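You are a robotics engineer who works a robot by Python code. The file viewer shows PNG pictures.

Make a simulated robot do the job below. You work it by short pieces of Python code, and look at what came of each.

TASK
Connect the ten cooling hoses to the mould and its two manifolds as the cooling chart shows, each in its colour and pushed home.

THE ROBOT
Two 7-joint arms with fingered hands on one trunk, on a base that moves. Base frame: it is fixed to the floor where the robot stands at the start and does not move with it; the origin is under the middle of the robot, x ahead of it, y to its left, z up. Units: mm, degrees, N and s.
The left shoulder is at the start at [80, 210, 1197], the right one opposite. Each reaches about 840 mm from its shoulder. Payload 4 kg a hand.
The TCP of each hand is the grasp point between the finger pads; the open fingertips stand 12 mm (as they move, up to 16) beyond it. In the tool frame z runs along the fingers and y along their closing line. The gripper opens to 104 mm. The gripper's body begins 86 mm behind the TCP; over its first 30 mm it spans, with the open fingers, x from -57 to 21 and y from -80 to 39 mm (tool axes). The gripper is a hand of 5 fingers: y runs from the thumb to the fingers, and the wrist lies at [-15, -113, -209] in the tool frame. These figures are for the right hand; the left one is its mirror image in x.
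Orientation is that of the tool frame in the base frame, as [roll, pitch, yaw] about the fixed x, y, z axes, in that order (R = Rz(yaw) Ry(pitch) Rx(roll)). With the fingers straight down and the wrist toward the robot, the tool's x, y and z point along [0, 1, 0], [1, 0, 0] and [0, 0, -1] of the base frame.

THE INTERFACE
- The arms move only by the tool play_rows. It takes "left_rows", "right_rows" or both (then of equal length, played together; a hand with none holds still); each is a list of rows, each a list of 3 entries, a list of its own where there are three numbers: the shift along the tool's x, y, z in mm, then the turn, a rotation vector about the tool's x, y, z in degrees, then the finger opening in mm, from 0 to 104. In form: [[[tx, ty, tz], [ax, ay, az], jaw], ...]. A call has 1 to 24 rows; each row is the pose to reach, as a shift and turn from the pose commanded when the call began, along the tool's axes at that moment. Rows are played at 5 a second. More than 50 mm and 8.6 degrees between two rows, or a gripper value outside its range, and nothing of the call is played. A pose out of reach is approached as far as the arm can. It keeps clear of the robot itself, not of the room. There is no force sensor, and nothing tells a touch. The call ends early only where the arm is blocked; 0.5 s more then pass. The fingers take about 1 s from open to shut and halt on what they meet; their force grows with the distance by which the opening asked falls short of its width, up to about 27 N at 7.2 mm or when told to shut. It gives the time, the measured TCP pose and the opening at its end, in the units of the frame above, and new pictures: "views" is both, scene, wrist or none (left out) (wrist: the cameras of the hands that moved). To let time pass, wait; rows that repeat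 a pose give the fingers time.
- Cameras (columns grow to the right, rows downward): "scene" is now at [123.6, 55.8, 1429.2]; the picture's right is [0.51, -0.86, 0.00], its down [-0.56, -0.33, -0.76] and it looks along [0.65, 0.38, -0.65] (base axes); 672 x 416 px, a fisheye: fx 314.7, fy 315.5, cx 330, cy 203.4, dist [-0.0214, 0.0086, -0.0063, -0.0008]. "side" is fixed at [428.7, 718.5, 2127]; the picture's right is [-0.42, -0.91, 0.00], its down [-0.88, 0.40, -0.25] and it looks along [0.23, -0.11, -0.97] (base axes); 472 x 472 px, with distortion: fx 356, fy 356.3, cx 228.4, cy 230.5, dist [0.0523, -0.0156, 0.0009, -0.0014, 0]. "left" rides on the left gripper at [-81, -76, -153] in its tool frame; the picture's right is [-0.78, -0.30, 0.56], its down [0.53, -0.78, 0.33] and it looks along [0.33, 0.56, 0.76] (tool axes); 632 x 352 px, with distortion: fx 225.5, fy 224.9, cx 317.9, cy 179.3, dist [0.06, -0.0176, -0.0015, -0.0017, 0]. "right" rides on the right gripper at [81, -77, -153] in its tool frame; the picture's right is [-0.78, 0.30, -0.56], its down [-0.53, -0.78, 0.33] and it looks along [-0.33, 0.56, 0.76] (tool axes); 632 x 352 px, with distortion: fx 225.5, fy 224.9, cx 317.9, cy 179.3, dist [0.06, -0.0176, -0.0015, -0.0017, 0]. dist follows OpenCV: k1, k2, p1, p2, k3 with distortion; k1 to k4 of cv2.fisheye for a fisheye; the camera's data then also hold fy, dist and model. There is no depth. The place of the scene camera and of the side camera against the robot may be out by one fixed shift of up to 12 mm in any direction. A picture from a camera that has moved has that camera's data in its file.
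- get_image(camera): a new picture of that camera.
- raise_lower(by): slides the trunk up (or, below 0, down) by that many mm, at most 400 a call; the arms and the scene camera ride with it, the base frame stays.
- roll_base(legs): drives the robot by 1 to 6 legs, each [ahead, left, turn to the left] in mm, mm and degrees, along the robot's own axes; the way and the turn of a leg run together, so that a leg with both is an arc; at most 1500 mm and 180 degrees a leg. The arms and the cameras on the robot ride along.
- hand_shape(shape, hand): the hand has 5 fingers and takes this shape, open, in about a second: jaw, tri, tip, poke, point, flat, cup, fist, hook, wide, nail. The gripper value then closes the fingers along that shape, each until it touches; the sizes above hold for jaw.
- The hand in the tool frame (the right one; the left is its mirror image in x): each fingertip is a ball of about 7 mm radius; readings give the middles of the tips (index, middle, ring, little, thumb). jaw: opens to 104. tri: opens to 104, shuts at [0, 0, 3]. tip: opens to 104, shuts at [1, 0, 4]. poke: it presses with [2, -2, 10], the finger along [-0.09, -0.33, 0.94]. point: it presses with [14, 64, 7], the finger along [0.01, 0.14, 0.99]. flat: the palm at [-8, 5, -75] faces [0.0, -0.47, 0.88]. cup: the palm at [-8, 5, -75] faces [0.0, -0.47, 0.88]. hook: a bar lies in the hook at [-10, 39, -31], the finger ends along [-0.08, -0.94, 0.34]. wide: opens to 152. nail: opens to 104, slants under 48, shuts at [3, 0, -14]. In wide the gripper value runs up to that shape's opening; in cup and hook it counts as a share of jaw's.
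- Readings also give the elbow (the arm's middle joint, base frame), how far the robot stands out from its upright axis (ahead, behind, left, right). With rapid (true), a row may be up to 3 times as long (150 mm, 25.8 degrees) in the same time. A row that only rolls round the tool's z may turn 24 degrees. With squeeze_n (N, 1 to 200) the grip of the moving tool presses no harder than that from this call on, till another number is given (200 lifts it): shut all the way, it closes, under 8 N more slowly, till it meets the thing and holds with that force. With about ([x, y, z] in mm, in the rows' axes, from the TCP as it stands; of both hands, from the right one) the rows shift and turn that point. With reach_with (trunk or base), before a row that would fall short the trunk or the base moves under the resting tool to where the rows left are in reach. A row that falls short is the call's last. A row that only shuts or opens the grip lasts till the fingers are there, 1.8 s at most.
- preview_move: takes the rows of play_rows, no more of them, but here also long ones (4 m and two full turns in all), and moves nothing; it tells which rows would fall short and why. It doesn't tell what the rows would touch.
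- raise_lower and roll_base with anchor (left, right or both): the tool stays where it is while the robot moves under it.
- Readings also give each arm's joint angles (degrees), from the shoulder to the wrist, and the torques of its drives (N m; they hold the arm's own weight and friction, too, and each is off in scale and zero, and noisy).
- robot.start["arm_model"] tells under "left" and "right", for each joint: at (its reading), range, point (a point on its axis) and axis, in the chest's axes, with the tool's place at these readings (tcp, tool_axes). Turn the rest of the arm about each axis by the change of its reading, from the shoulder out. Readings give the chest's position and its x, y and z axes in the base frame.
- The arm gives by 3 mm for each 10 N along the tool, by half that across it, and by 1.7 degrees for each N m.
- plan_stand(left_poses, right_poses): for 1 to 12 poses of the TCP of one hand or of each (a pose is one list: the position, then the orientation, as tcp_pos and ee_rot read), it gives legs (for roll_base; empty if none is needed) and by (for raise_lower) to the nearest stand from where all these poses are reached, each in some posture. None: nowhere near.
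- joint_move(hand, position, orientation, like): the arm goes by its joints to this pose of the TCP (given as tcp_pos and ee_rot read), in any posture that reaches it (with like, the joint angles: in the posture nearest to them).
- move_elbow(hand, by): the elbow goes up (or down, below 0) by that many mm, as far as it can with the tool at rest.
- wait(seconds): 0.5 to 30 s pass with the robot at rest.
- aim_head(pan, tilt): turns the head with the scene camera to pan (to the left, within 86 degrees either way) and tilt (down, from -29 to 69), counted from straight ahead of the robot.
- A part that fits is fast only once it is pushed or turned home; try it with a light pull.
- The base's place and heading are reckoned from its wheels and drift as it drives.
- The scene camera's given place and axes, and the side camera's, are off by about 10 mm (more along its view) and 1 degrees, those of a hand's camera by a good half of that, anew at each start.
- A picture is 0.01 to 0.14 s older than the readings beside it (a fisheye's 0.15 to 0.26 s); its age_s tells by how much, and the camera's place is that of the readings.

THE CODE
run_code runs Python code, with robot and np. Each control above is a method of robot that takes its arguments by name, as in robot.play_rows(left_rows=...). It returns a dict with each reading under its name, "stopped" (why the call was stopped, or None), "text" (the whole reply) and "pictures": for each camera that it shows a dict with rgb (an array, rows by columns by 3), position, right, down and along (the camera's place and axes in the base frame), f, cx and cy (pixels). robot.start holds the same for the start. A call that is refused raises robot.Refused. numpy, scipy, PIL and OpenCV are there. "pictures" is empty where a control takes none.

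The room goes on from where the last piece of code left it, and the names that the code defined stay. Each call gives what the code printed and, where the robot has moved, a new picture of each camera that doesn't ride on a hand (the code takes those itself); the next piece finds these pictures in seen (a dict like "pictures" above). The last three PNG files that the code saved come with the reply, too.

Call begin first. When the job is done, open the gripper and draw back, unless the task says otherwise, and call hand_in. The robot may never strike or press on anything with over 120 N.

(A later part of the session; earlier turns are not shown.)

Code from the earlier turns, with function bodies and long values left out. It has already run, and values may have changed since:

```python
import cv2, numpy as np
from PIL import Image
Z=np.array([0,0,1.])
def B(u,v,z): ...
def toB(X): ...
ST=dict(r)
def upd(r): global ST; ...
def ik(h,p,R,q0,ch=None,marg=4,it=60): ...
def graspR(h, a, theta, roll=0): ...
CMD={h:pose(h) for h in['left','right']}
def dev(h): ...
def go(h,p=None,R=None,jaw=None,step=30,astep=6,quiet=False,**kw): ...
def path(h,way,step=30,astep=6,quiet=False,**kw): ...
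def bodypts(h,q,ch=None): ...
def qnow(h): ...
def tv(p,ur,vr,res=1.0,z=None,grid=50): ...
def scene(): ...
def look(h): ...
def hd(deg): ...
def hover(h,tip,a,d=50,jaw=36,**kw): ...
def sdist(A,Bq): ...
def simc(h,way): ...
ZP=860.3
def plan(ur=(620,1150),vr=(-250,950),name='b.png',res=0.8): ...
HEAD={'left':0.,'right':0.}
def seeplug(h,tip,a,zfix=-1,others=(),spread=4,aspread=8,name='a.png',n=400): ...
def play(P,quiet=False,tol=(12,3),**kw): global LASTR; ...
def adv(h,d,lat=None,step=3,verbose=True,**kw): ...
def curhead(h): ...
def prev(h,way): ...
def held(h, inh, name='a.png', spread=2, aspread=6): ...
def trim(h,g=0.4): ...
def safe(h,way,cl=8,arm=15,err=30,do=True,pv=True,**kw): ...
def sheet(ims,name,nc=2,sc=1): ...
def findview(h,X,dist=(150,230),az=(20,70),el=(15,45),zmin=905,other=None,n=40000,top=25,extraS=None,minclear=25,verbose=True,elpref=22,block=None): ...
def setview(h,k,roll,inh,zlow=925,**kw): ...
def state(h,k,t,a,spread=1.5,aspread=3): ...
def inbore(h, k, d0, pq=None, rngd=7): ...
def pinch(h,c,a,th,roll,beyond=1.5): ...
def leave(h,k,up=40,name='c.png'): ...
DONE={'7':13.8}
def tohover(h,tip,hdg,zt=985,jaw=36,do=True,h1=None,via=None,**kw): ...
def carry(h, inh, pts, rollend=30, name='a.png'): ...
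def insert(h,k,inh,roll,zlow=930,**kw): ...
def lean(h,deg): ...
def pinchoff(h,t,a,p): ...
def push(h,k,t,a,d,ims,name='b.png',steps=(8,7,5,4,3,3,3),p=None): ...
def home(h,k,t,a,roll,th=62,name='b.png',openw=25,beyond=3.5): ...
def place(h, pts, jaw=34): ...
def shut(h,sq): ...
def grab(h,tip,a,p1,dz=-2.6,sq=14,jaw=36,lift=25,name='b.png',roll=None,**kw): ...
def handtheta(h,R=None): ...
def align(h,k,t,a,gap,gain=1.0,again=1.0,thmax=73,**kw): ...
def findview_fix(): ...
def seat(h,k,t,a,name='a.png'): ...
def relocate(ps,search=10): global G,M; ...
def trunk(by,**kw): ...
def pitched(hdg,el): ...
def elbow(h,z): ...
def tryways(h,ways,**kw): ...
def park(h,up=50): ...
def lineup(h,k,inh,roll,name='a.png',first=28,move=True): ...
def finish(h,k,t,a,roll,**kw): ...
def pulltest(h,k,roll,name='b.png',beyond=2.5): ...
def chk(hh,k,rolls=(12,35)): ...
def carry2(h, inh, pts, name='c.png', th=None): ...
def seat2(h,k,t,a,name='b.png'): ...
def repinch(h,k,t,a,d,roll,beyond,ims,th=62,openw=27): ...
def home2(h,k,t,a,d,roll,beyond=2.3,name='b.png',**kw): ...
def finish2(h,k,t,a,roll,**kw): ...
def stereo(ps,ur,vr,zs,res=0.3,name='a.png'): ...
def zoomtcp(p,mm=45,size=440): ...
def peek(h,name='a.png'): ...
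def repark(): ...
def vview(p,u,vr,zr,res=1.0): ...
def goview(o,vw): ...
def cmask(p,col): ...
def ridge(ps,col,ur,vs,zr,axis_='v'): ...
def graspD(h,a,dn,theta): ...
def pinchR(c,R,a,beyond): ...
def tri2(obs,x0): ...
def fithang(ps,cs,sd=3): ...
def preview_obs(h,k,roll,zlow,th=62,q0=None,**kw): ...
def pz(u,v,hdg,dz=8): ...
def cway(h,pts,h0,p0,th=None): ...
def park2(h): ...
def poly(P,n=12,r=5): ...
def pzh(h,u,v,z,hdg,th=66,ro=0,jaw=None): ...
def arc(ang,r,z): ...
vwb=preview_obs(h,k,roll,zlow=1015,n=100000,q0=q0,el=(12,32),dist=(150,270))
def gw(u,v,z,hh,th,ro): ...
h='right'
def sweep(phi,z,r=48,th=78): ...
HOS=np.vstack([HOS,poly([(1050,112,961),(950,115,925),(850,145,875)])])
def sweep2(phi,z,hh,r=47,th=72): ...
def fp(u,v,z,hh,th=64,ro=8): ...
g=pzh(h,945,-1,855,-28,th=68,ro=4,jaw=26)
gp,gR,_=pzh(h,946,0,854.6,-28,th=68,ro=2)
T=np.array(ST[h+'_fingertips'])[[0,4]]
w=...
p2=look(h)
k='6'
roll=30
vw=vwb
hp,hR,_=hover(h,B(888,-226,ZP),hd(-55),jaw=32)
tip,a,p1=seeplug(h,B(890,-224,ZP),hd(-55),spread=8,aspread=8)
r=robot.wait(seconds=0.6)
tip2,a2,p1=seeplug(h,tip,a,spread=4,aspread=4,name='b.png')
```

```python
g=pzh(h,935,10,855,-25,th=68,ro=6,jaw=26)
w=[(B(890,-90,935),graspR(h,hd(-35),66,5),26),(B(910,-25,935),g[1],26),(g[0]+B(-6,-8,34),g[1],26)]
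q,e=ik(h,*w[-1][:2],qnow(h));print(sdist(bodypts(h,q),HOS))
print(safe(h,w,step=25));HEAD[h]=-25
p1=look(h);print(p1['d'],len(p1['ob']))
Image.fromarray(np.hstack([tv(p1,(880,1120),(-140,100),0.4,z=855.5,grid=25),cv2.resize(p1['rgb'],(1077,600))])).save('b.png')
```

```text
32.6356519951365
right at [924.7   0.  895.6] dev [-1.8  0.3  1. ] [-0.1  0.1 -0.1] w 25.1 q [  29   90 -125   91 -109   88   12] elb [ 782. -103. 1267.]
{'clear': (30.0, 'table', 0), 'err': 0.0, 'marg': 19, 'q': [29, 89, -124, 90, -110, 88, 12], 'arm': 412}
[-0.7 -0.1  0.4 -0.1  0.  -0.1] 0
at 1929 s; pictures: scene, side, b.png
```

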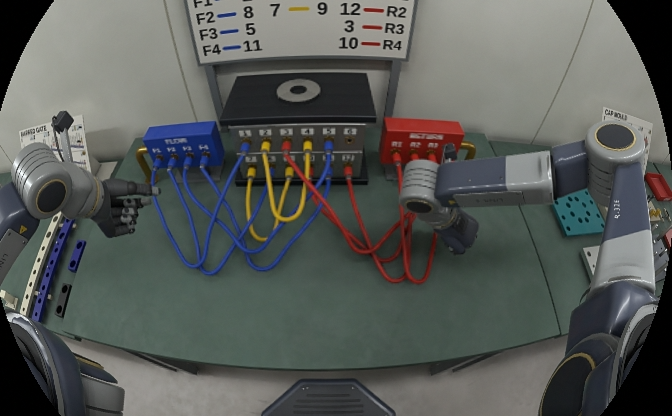

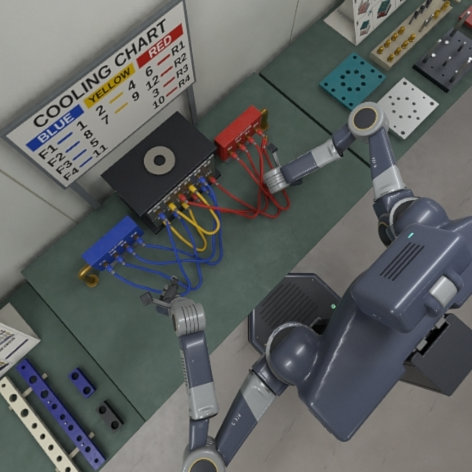

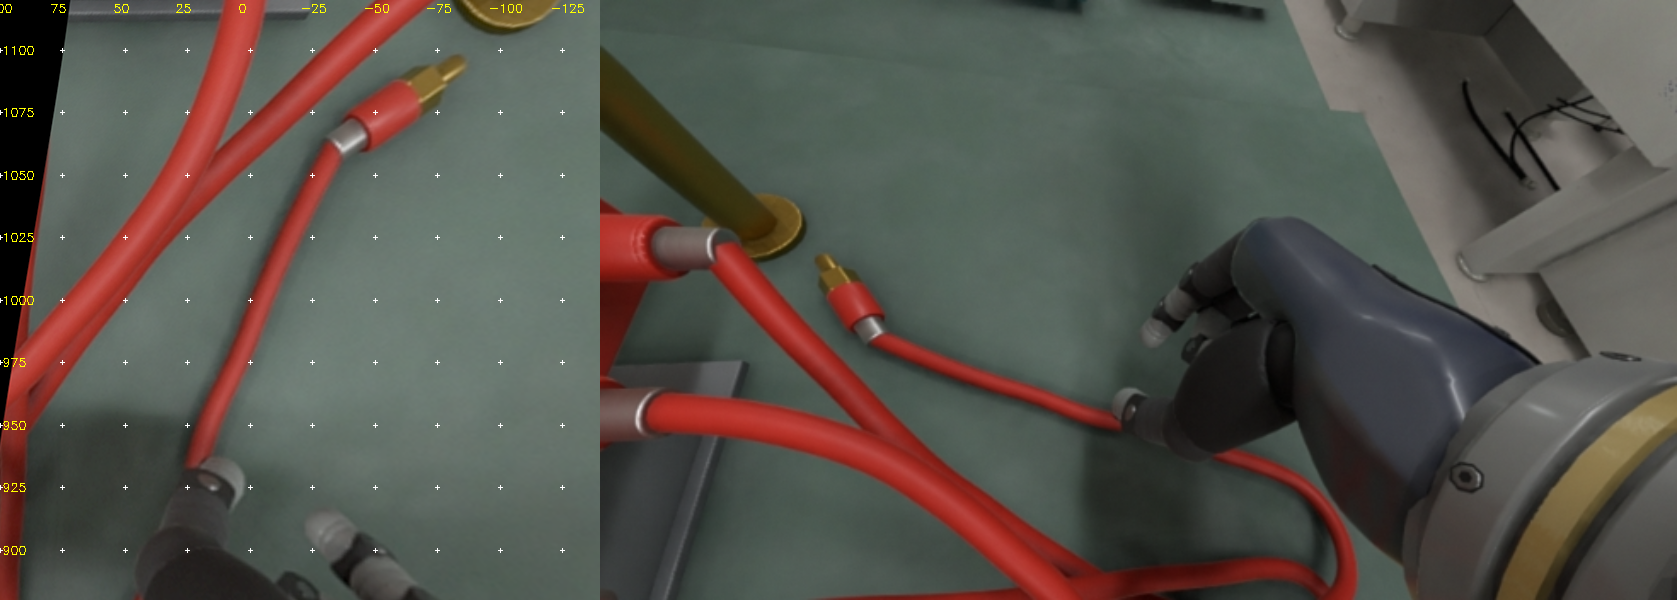

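```python
gp,gR,_=pzh(h,950,15.5,854.6,-21,th=68,ro=3)
q,e=ik(h,gp,gR,qnow(h));print('hoses',sdist(bodypts(h,q),HOS))
path(h,[(gp+Z*15,gR,24)],quiet=True,step=12);go(h,gp,gR,step=7,quiet=True);print(dev(h))
shut(h,8);T=np.array(ST[h+'_fingertips'])[[0,4]];print(ST[h+'_gripper_width'],np.linalg.norm(T[0]-T[1])-14)
w=[pzh(h,938,-8,860,-32,th=68,ro=2),pzh(h,920,-32,868,-44,th=68,ro=2),pzh(h,912,-36,925,-48,th=68,ro=2)]
path(h,w,step=12,astep=5);HEAD[h]=-48
p2=look(h);sc=scene()
Image.fromarray(np.hstack([cv2.resize(p2['rgb'],(1077,600)),cv2.resize(sc['rgb'][150:330,390:570],(600,600),interpolation=cv2.INTER_CUBIC)])).save('b.png')
```

```text
hoses 4.610366478299753
(array([0. , 1.1, 3.1]), array([-0. , -0.2, -0.1]))
0.2 3.531115195560151
right at [908.4 -35.6 930.4] dev [-0.7  1.2 -0.4] [ 0.1 -0.2 -0. ] w 0.2 q [  31   91 -119   84  -97  100   19] elb [ 777. -112. 1268.]
at 1937 s; pictures: scene, side, b.png
```

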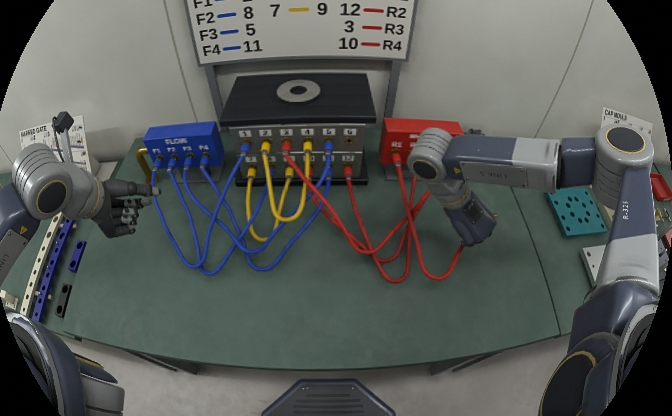

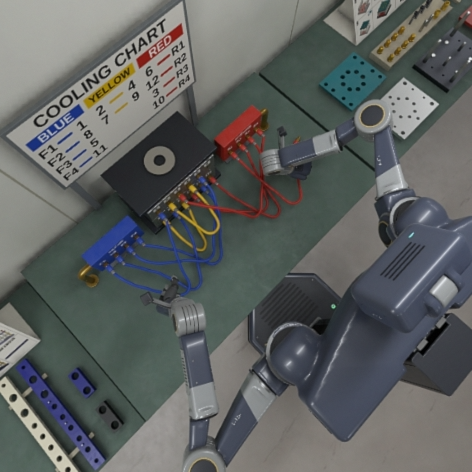

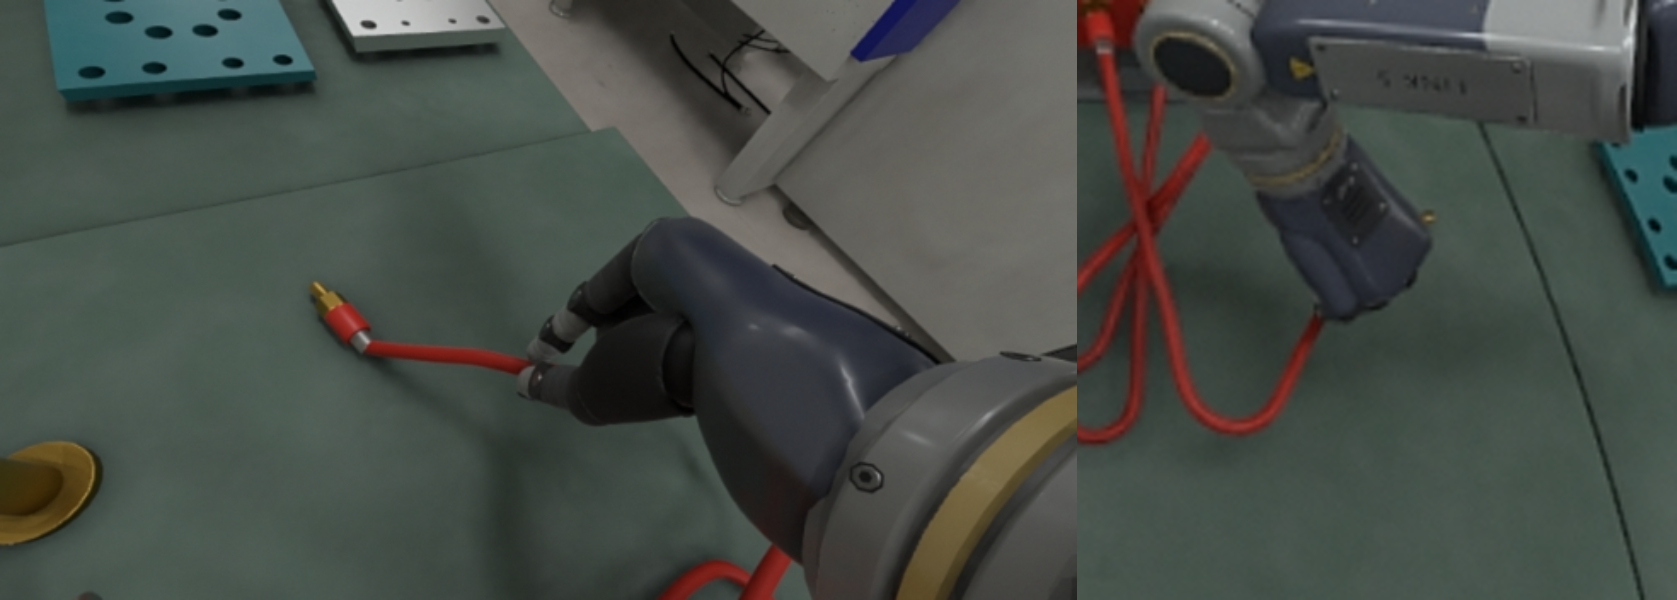

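```python
path(h,[pzh(h,908,-45,985,-52,th=64,ro=2)],step=14,astep=5);HEAD[h]=-52
p2=look(h);sc=scene();ql=look('left')
Image.fromarray(np.hstack([cv2.resize(p2['rgb'],(1077,600)),cv2.resize(sc['rgb'][130:310,390:570],(600,600),interpolation=cv2.INTER_CUBIC)])).save('b.png')
Image.fromarray(cv2.resize(ql['rgb'],None,fx=2,fy=2)).save('a.png')
```

```text
right at [905.  -43.7 990.1] dev [ 0.1  1.8 -0.6] [0.2 0.2 0.1] w 0.2 q [  32  100 -117   87  -90  104   23] elb [ 767. -117. 1311.]
at 1939 s; pictures: scene, side, b.png, a.png
```

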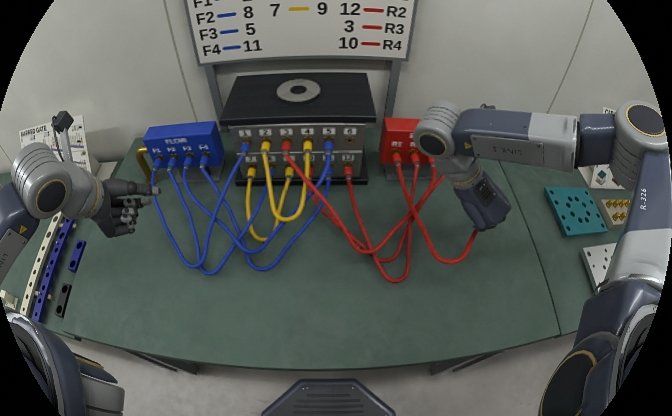

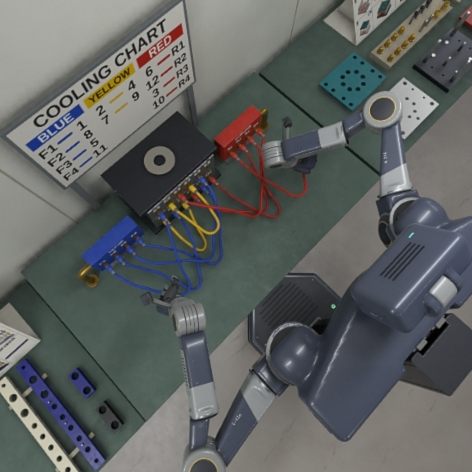

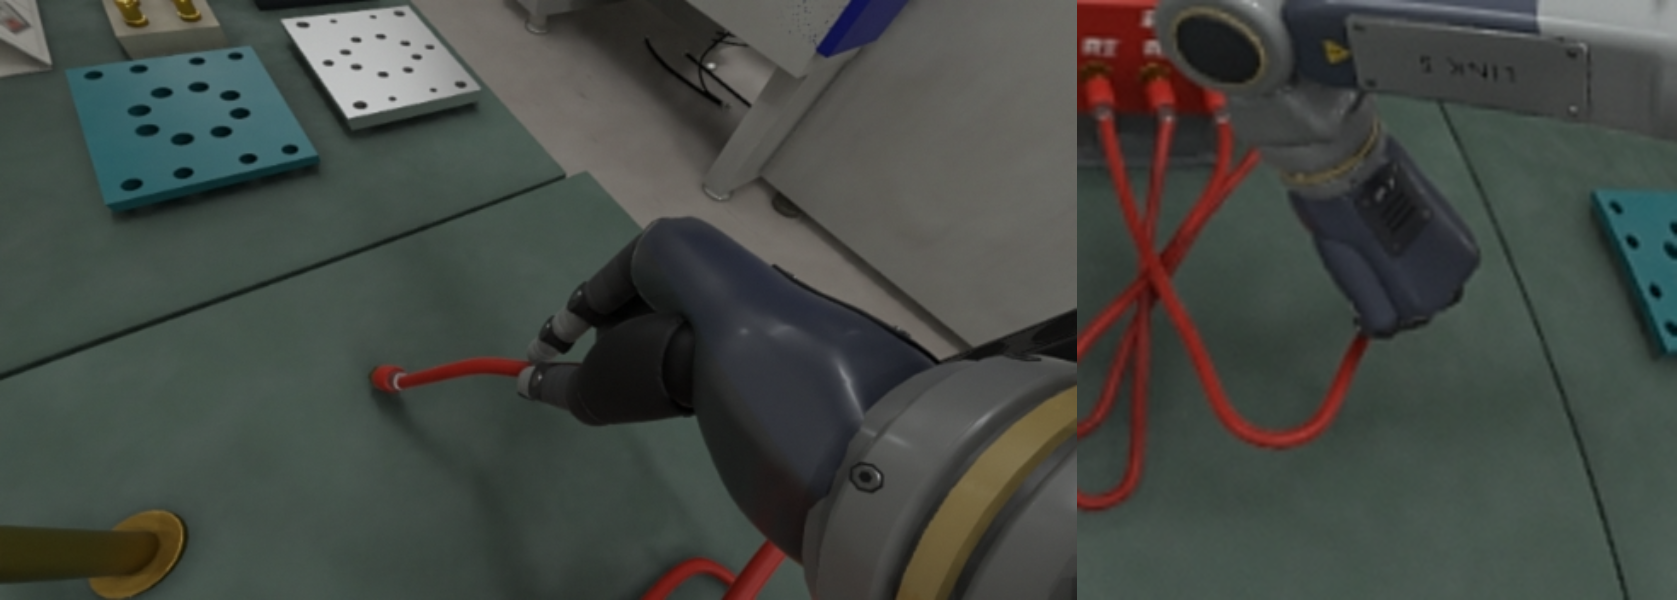

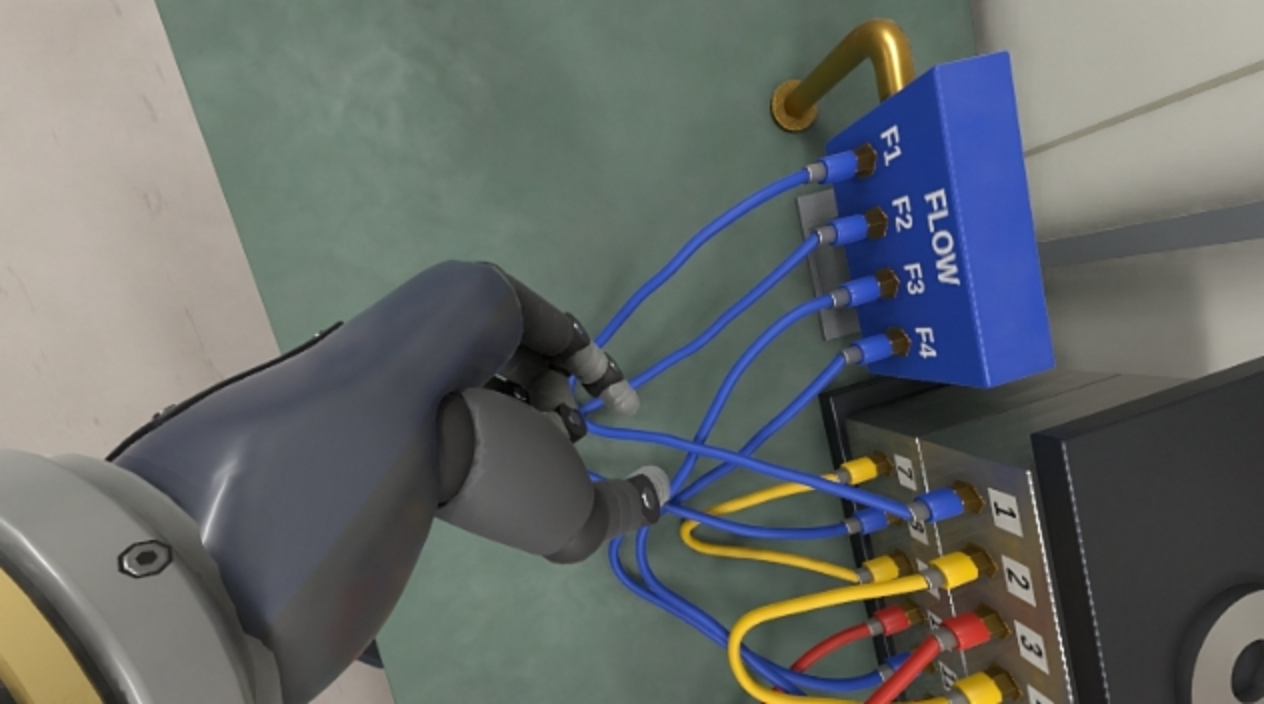

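```python
w=[pzh(h,868,-36,970,-58,th=64,ro=2),pzh(h,835,-28,945,-62,th=64,ro=2),pzh(h,815,-22,915,-64,th=66,ro=2),pzh(h,812,-20,880,-66,th=68,ro=2),pzh(h,815,-22,858,-66,th=68,ro=2)]
print(simc(h,w),prev(h,w))
path(h,w,step=12,astep=5);HEAD[h]=-66
p2=look(h)
Image.fromarray(np.hstack([tv(p2,(780,1000),(-220,0),0.4,z=ZP,grid=25),cv2.resize(p2['rgb'],(987,550))])).save('b.png')
```

```text
{'clear': (0.4, 'table', 0), 'err': 0.0, 'marg': 10, 'q': [32, 82, -125, 89, -92, 95, 44], 'arm': 417} every row is in reach
right at [812.5 -22.7 865.5] dev [ 0.5 -0.8  1.7] [-0.  -0.3  0.1] w 0.2 q [  31   85 -128   90  -89   92   44] elb [ 775. -116. 1240.]
at 1943 s; pictures: scene, side, b.png
```

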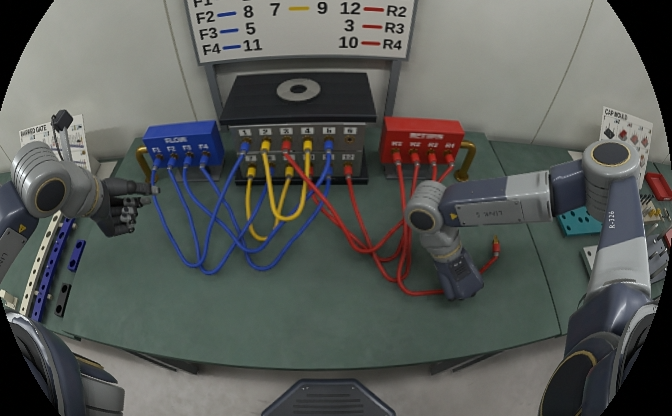

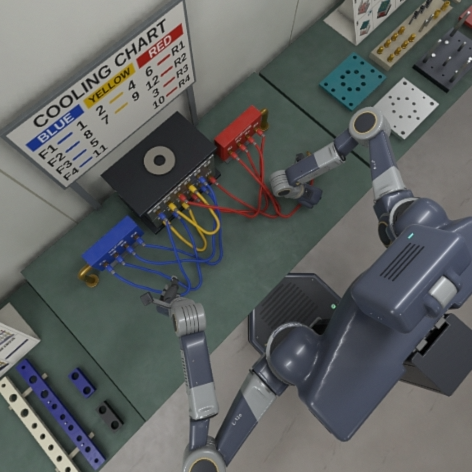

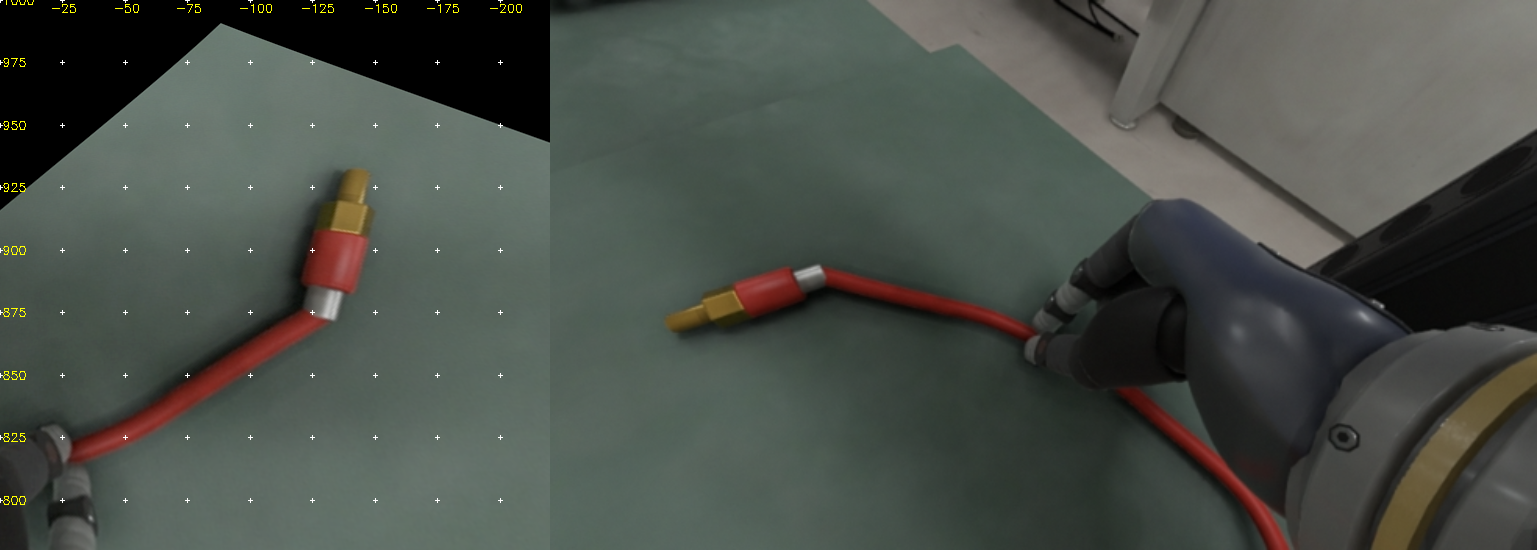

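```python
go(h,jaw=26,quiet=True)
hp,hR,_=hover(h,B(935,-143,ZP),hd(-15),jaw=32)
path(h,[(CMD[h][0]+Z*40,None,30),(hp,hR,32)],step=30,astep=7,quiet=True);HEAD[h]=-15
p2=look(h)
Image.fromarray(np.hstack([tv(p2,(840,1100),(-240,20),0.45,z=ZP,grid=25),cv2.resize(p2['rgb'],(1038,578))])).save('b.png')
```

```text
at 1947 s; pictures: scene, side, b.png
```

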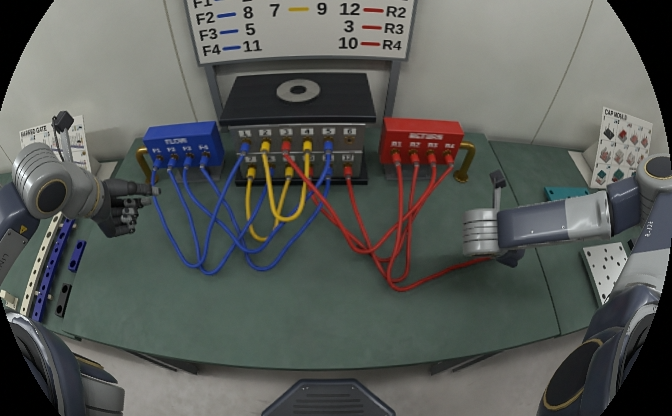

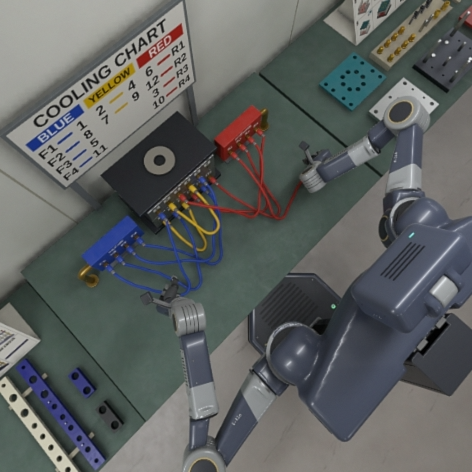

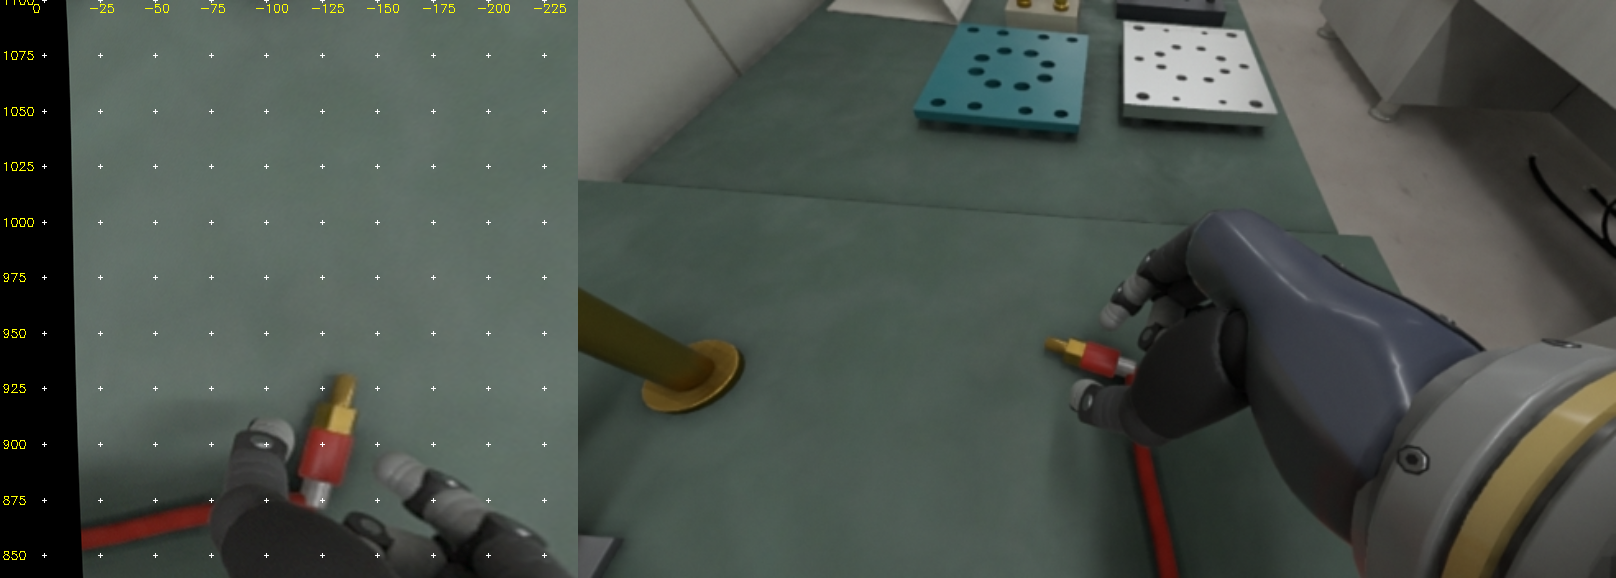

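```python
tip,a,p1=seeplug(h,B(930,-136,ZP),hd(-14),spread=4,aspread=6)
pts=[(915,-120,925,-12,5),(962,-85,1005,-8,15),(983,20,1024,0,22),(985,130,1024,0,28),(994,220,1016,0,30)]
w=cway(h,pts,-14,CMD[h][0]);c=simc(h,w);print(c,prev(h,w));assert c['clear'][0]>10 and c['err']<2
INH=grab(h,tip,a,p1,dz=-2.8,jaw=29)
INH=carry2(h,INH,pts)
```

```text
plug tip [ 930.4 -135.9  860.3] heading -15.6 pitch 0.0 score 49.9 marks 0 [-0.2  0.2 -0.5  0.1  0.2  0. ]
{'clear': (61.0, 'table', 0), 'err': 0.0, 'marg': 15, 'q': [16, 100, -107, 92, -108, 78, 8], 'arm': 295} every row is in reach
width 11.3 11.2 dev [1.  1.8 0.6] [[-0.1, 12.9, 4.3], [0.5, -14.8, 3.1]]
held c [ 3.2 -1.8  6.1] theta 57.3 yaw -2.9 sc 42 w 11.2
right at [ 994.2  220.9 1018.8] dev [0.2 0.9 2.8] [ 0.3 -0.3 -0.1] w 10.5 q [  18   93 -100   92 -115   84    6] elb [ 805.  -57. 1276.]
held c [ 3.9 -2.   5.6] theta 56.8 yaw -1.3 sc 38 w 10.5
at 1958 s; pictures: scene, side, a.png, b.png, c.png
```

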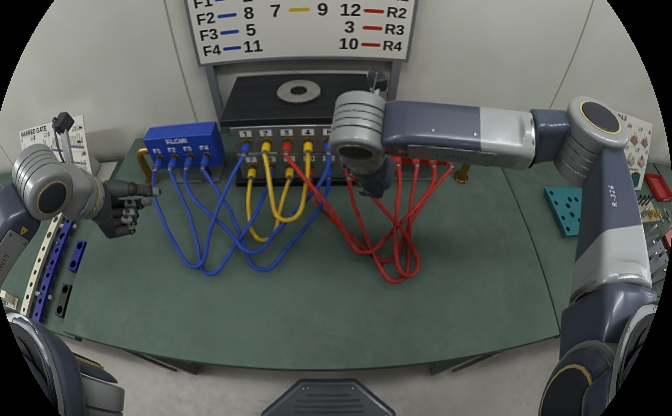

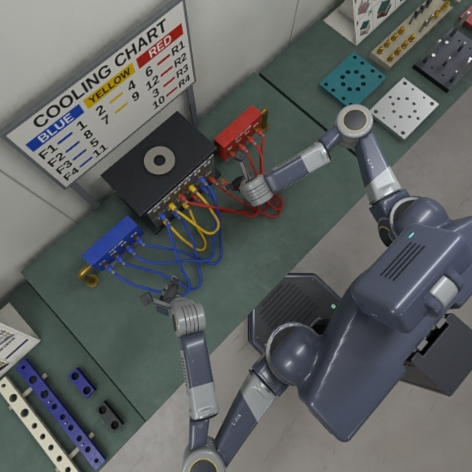

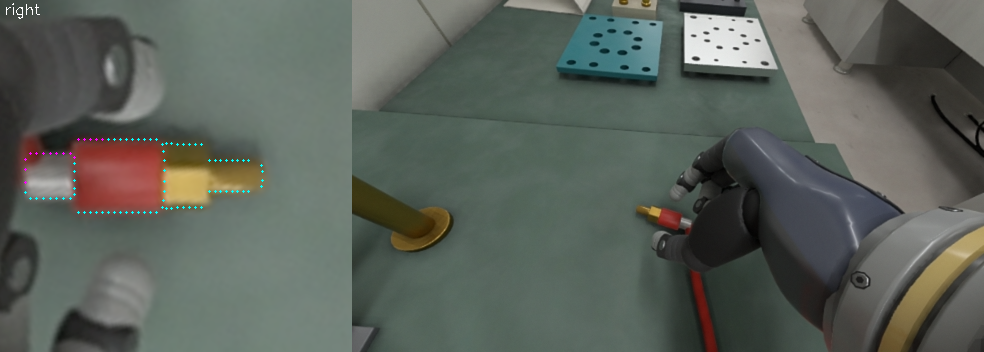

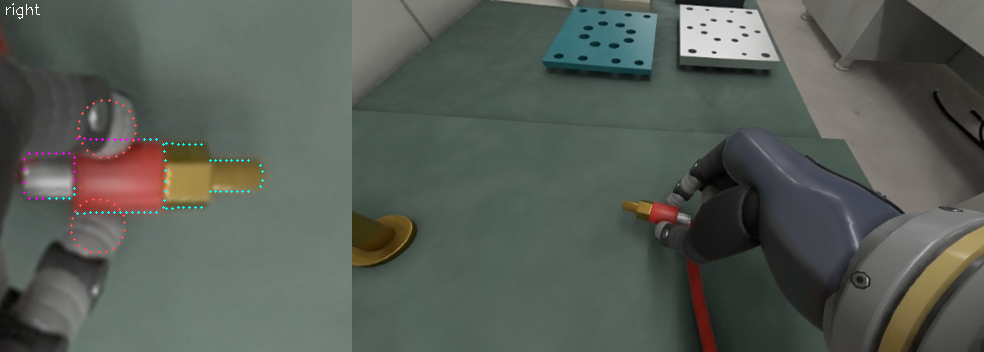

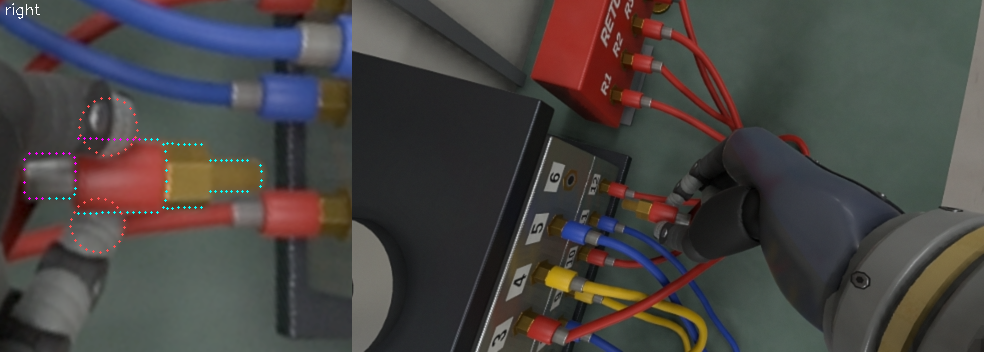

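```python
goview('left',vw)
t,a=lineup(h,k,INH,roll)
```

```text
left at [ 919.2  287.4 1060.7] dev [-1.3 -1.2 -1.7] [ 0.1 -0.1 -0. ] w 27.1 q [ 48  66 -82  88 -63  72 -32] elb [ 695.  692. 1132.]
tip [1075.7  222.2  993.5] head 1.4 pitch -2.2 sc 42 | in hand c [ 3.8 -2.2  5.3] theta 54.9 yaw -0.8 w 10.5 t 1961.0
   rel [-27.2   1.7  -2.6] 7 6
tip [1087.2  219.9  997.2] head 0.6 pitch 0.3 sc 40 | in hand c [ 4.  -2.2  5.2] theta 54.8 yaw -1.1 w 10.5 t 1961.9
   rel [-15.6  -0.6   1.1] 6 6
tip [1097.4  220.   995.9] head 0.3 pitch 0.1 sc 39 | in hand c [ 3.9 -2.2  5.1] theta 54.8 yaw -0.8 w 10.5 t 1962.7
   rel [-5.4 -0.5 -0.2] 6 6
at 1963 s; pictures: scene, side, a.png
```

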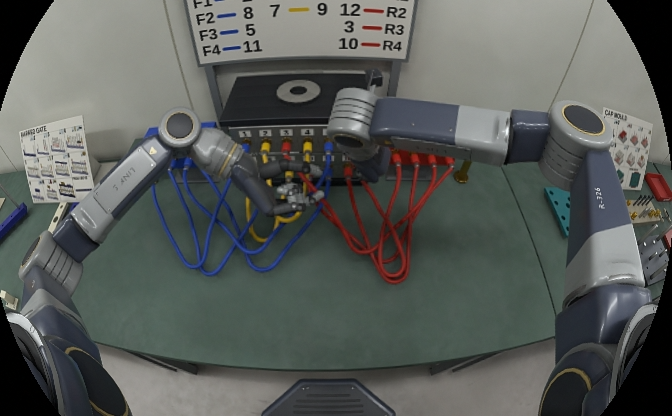

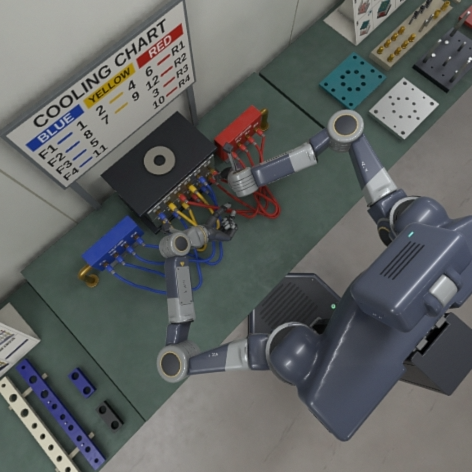

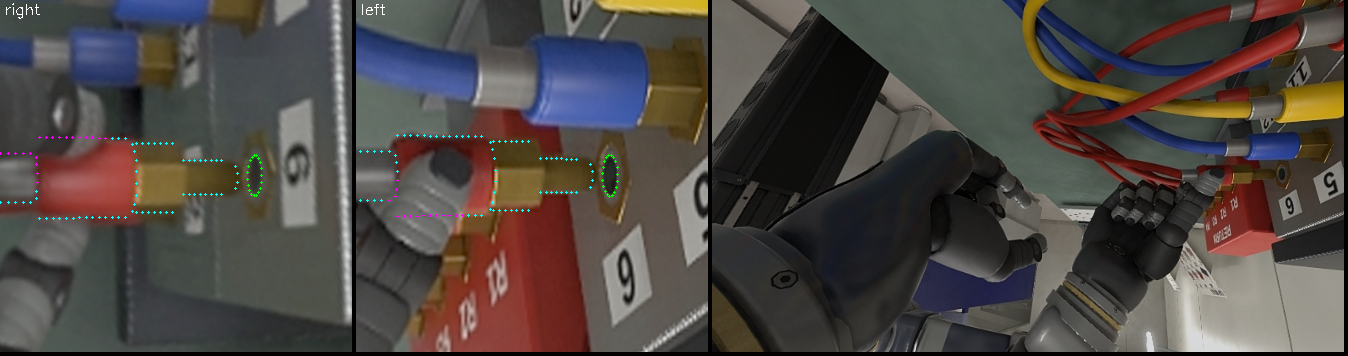

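```python
t,a,d,p=seat2(h,k,t,a)
if d>6.5:
    t,a,d=home2(h,k,t,a,d,roll);leave(h,k)
```

```text
6 depth 3.1 head -1.3 pitch 0.3 sc 0.44 marks 5 3 dev [-1.1  0.4 -1. ] w 12.2
     grip [39.7  1.1  1.  14.5]
  6 depth 3.8 head -0.5 pitch -0.2 sc 0.44 marks 5 3 dev [-3.7 -0.2 -0.1] w 12.1
     grip [39.2  0.9  1.6 12.6]
  6 depth 7.8 head 0.2 pitch 1.0 sc 0.43 marks 5 1 dev [-1.6 -0.3 -0. ] w 12.1
     grip [40.1  1.3  1.6 12.1]
  6 depth 8.1 head 2.6 pitch 2.2 sc 0.44 marks 5 1 dev [ 0.9 -1.4 -0.2] w 25.3
  6 depth 7.9 head 0.9 pitch 1.7 sc 0.52 marks 5 5 dev [-1.  -0.1  0.7] w 25.3
  6 depth 7.9 head -2.6 pitch 1.7 sc 0.51 marks 5 5 dev [ 1.4 -1.7 -0.5] w 0.0
     pinch [54.9  1.   1.6  7.2]
  6 depth 8.5 head 1.6 pitch 2.8 sc 0.51 marks 5 5 dev [-4.6  0.3 -1.2] w 0.5
     pinch [54.5  1.8 -0.2  7.2]
  6 depth 9.3 head 0.2 pitch 3.1 sc 0.54 marks 5 5 dev [-6.6  0.6 -2.4] w 0.5
     pinch [52.6  1.2  0.2  6.7]
  6 depth 10.4 head 1.4 pitch 1.8 sc 0.53 marks 5 4 dev [-9.5 -1.7 -3.6] w 0.5
     pinch [51.6  1.6  0.9  7. ]
  6 depth 14.4 head 2.1 pitch 0.1 sc 0.47 marks 5 3 dev [-8.5 -2.4 -2.4] w 0.5
     pinch [51.3  1.5  0.4  6.2]
  6 depth 14.3 head 0.9 pitch 0.1 sc 0.48 marks 5 2 dev [-10.7  -2.2  -2.6] w 0.5
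  6 depth 14.4 head 1.5 pitch -0.6 sc 0.49 marks 5 3 dev [ 4.4 -1.8 -1. ] w 0.6
  pull [-11.1  -1.2   0.2]
  6 depth 13.9 head -1.1 pitch -2.3 sc 0.46 marks 6 3 dev [-1.9 -1.8 -0.2] w 24.5
at 1979 s; pictures: scene, side, b.png, c.png
```

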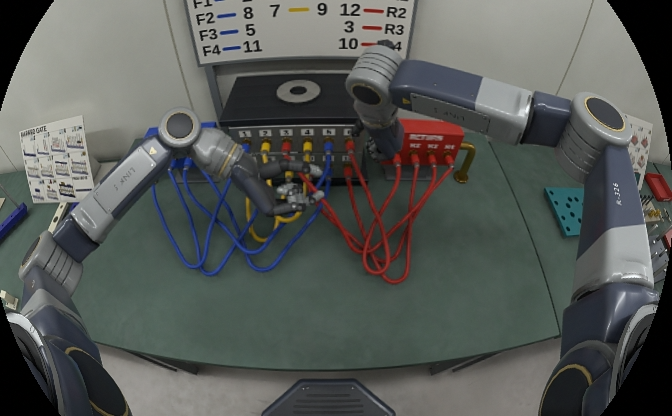

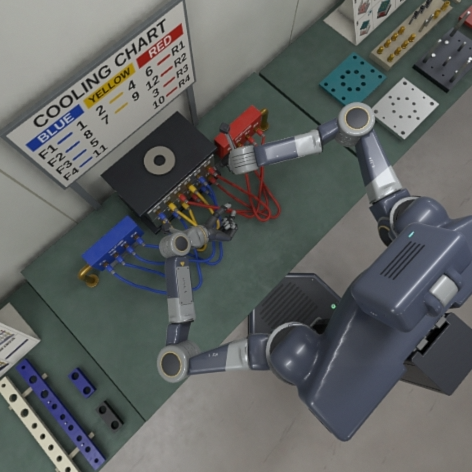

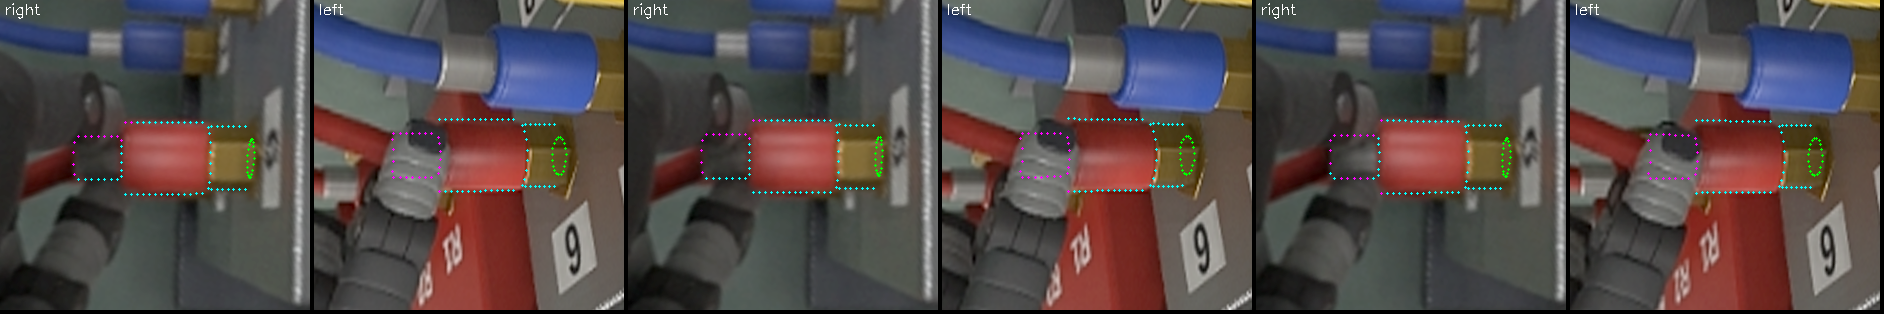

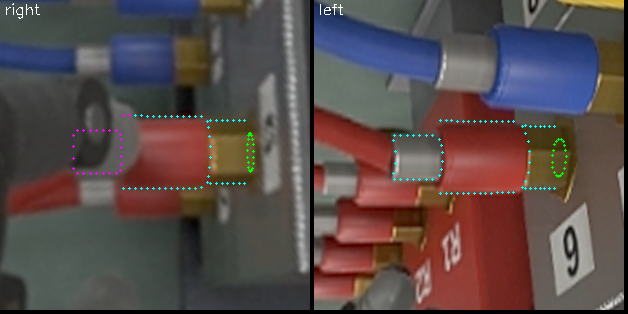

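```python
park2('left');park2('right')
sc=plan(ur=(750,1330),vr=(-200,880),res=0.6)
r=robot.aim_head(pan=0,tilt=22);upd(r);im=r['pictures']['scene']['rgb']
Image.fromarray(cv2.resize(im[20:400,120:500],None,fx=3,fy=3,interpolation=cv2.INTER_CUBIC)).save('a.png')
print({k_:float(v) for k_,v in DONE.items()},len(DONE))
```

```text
{'7': 13.8, '9': 13.9, '10': 13.9, 'R4': 13.7, '11': 13.9, 'F4': 14.6, '12': 14.1, 'R2': 14.0, '8': 14.1, 'F2': 14.5, '5': 14.2, 'F1': 14.4, 'F3': 14.2, '1': 14.2, '4': 14.0, '2': 13.9, 'R3': 13.7, '3': 13.9, 'R1': 13.9, '6': 13.9} 20
at 1987 s; pictures: scene, side, b.png, a.png
```

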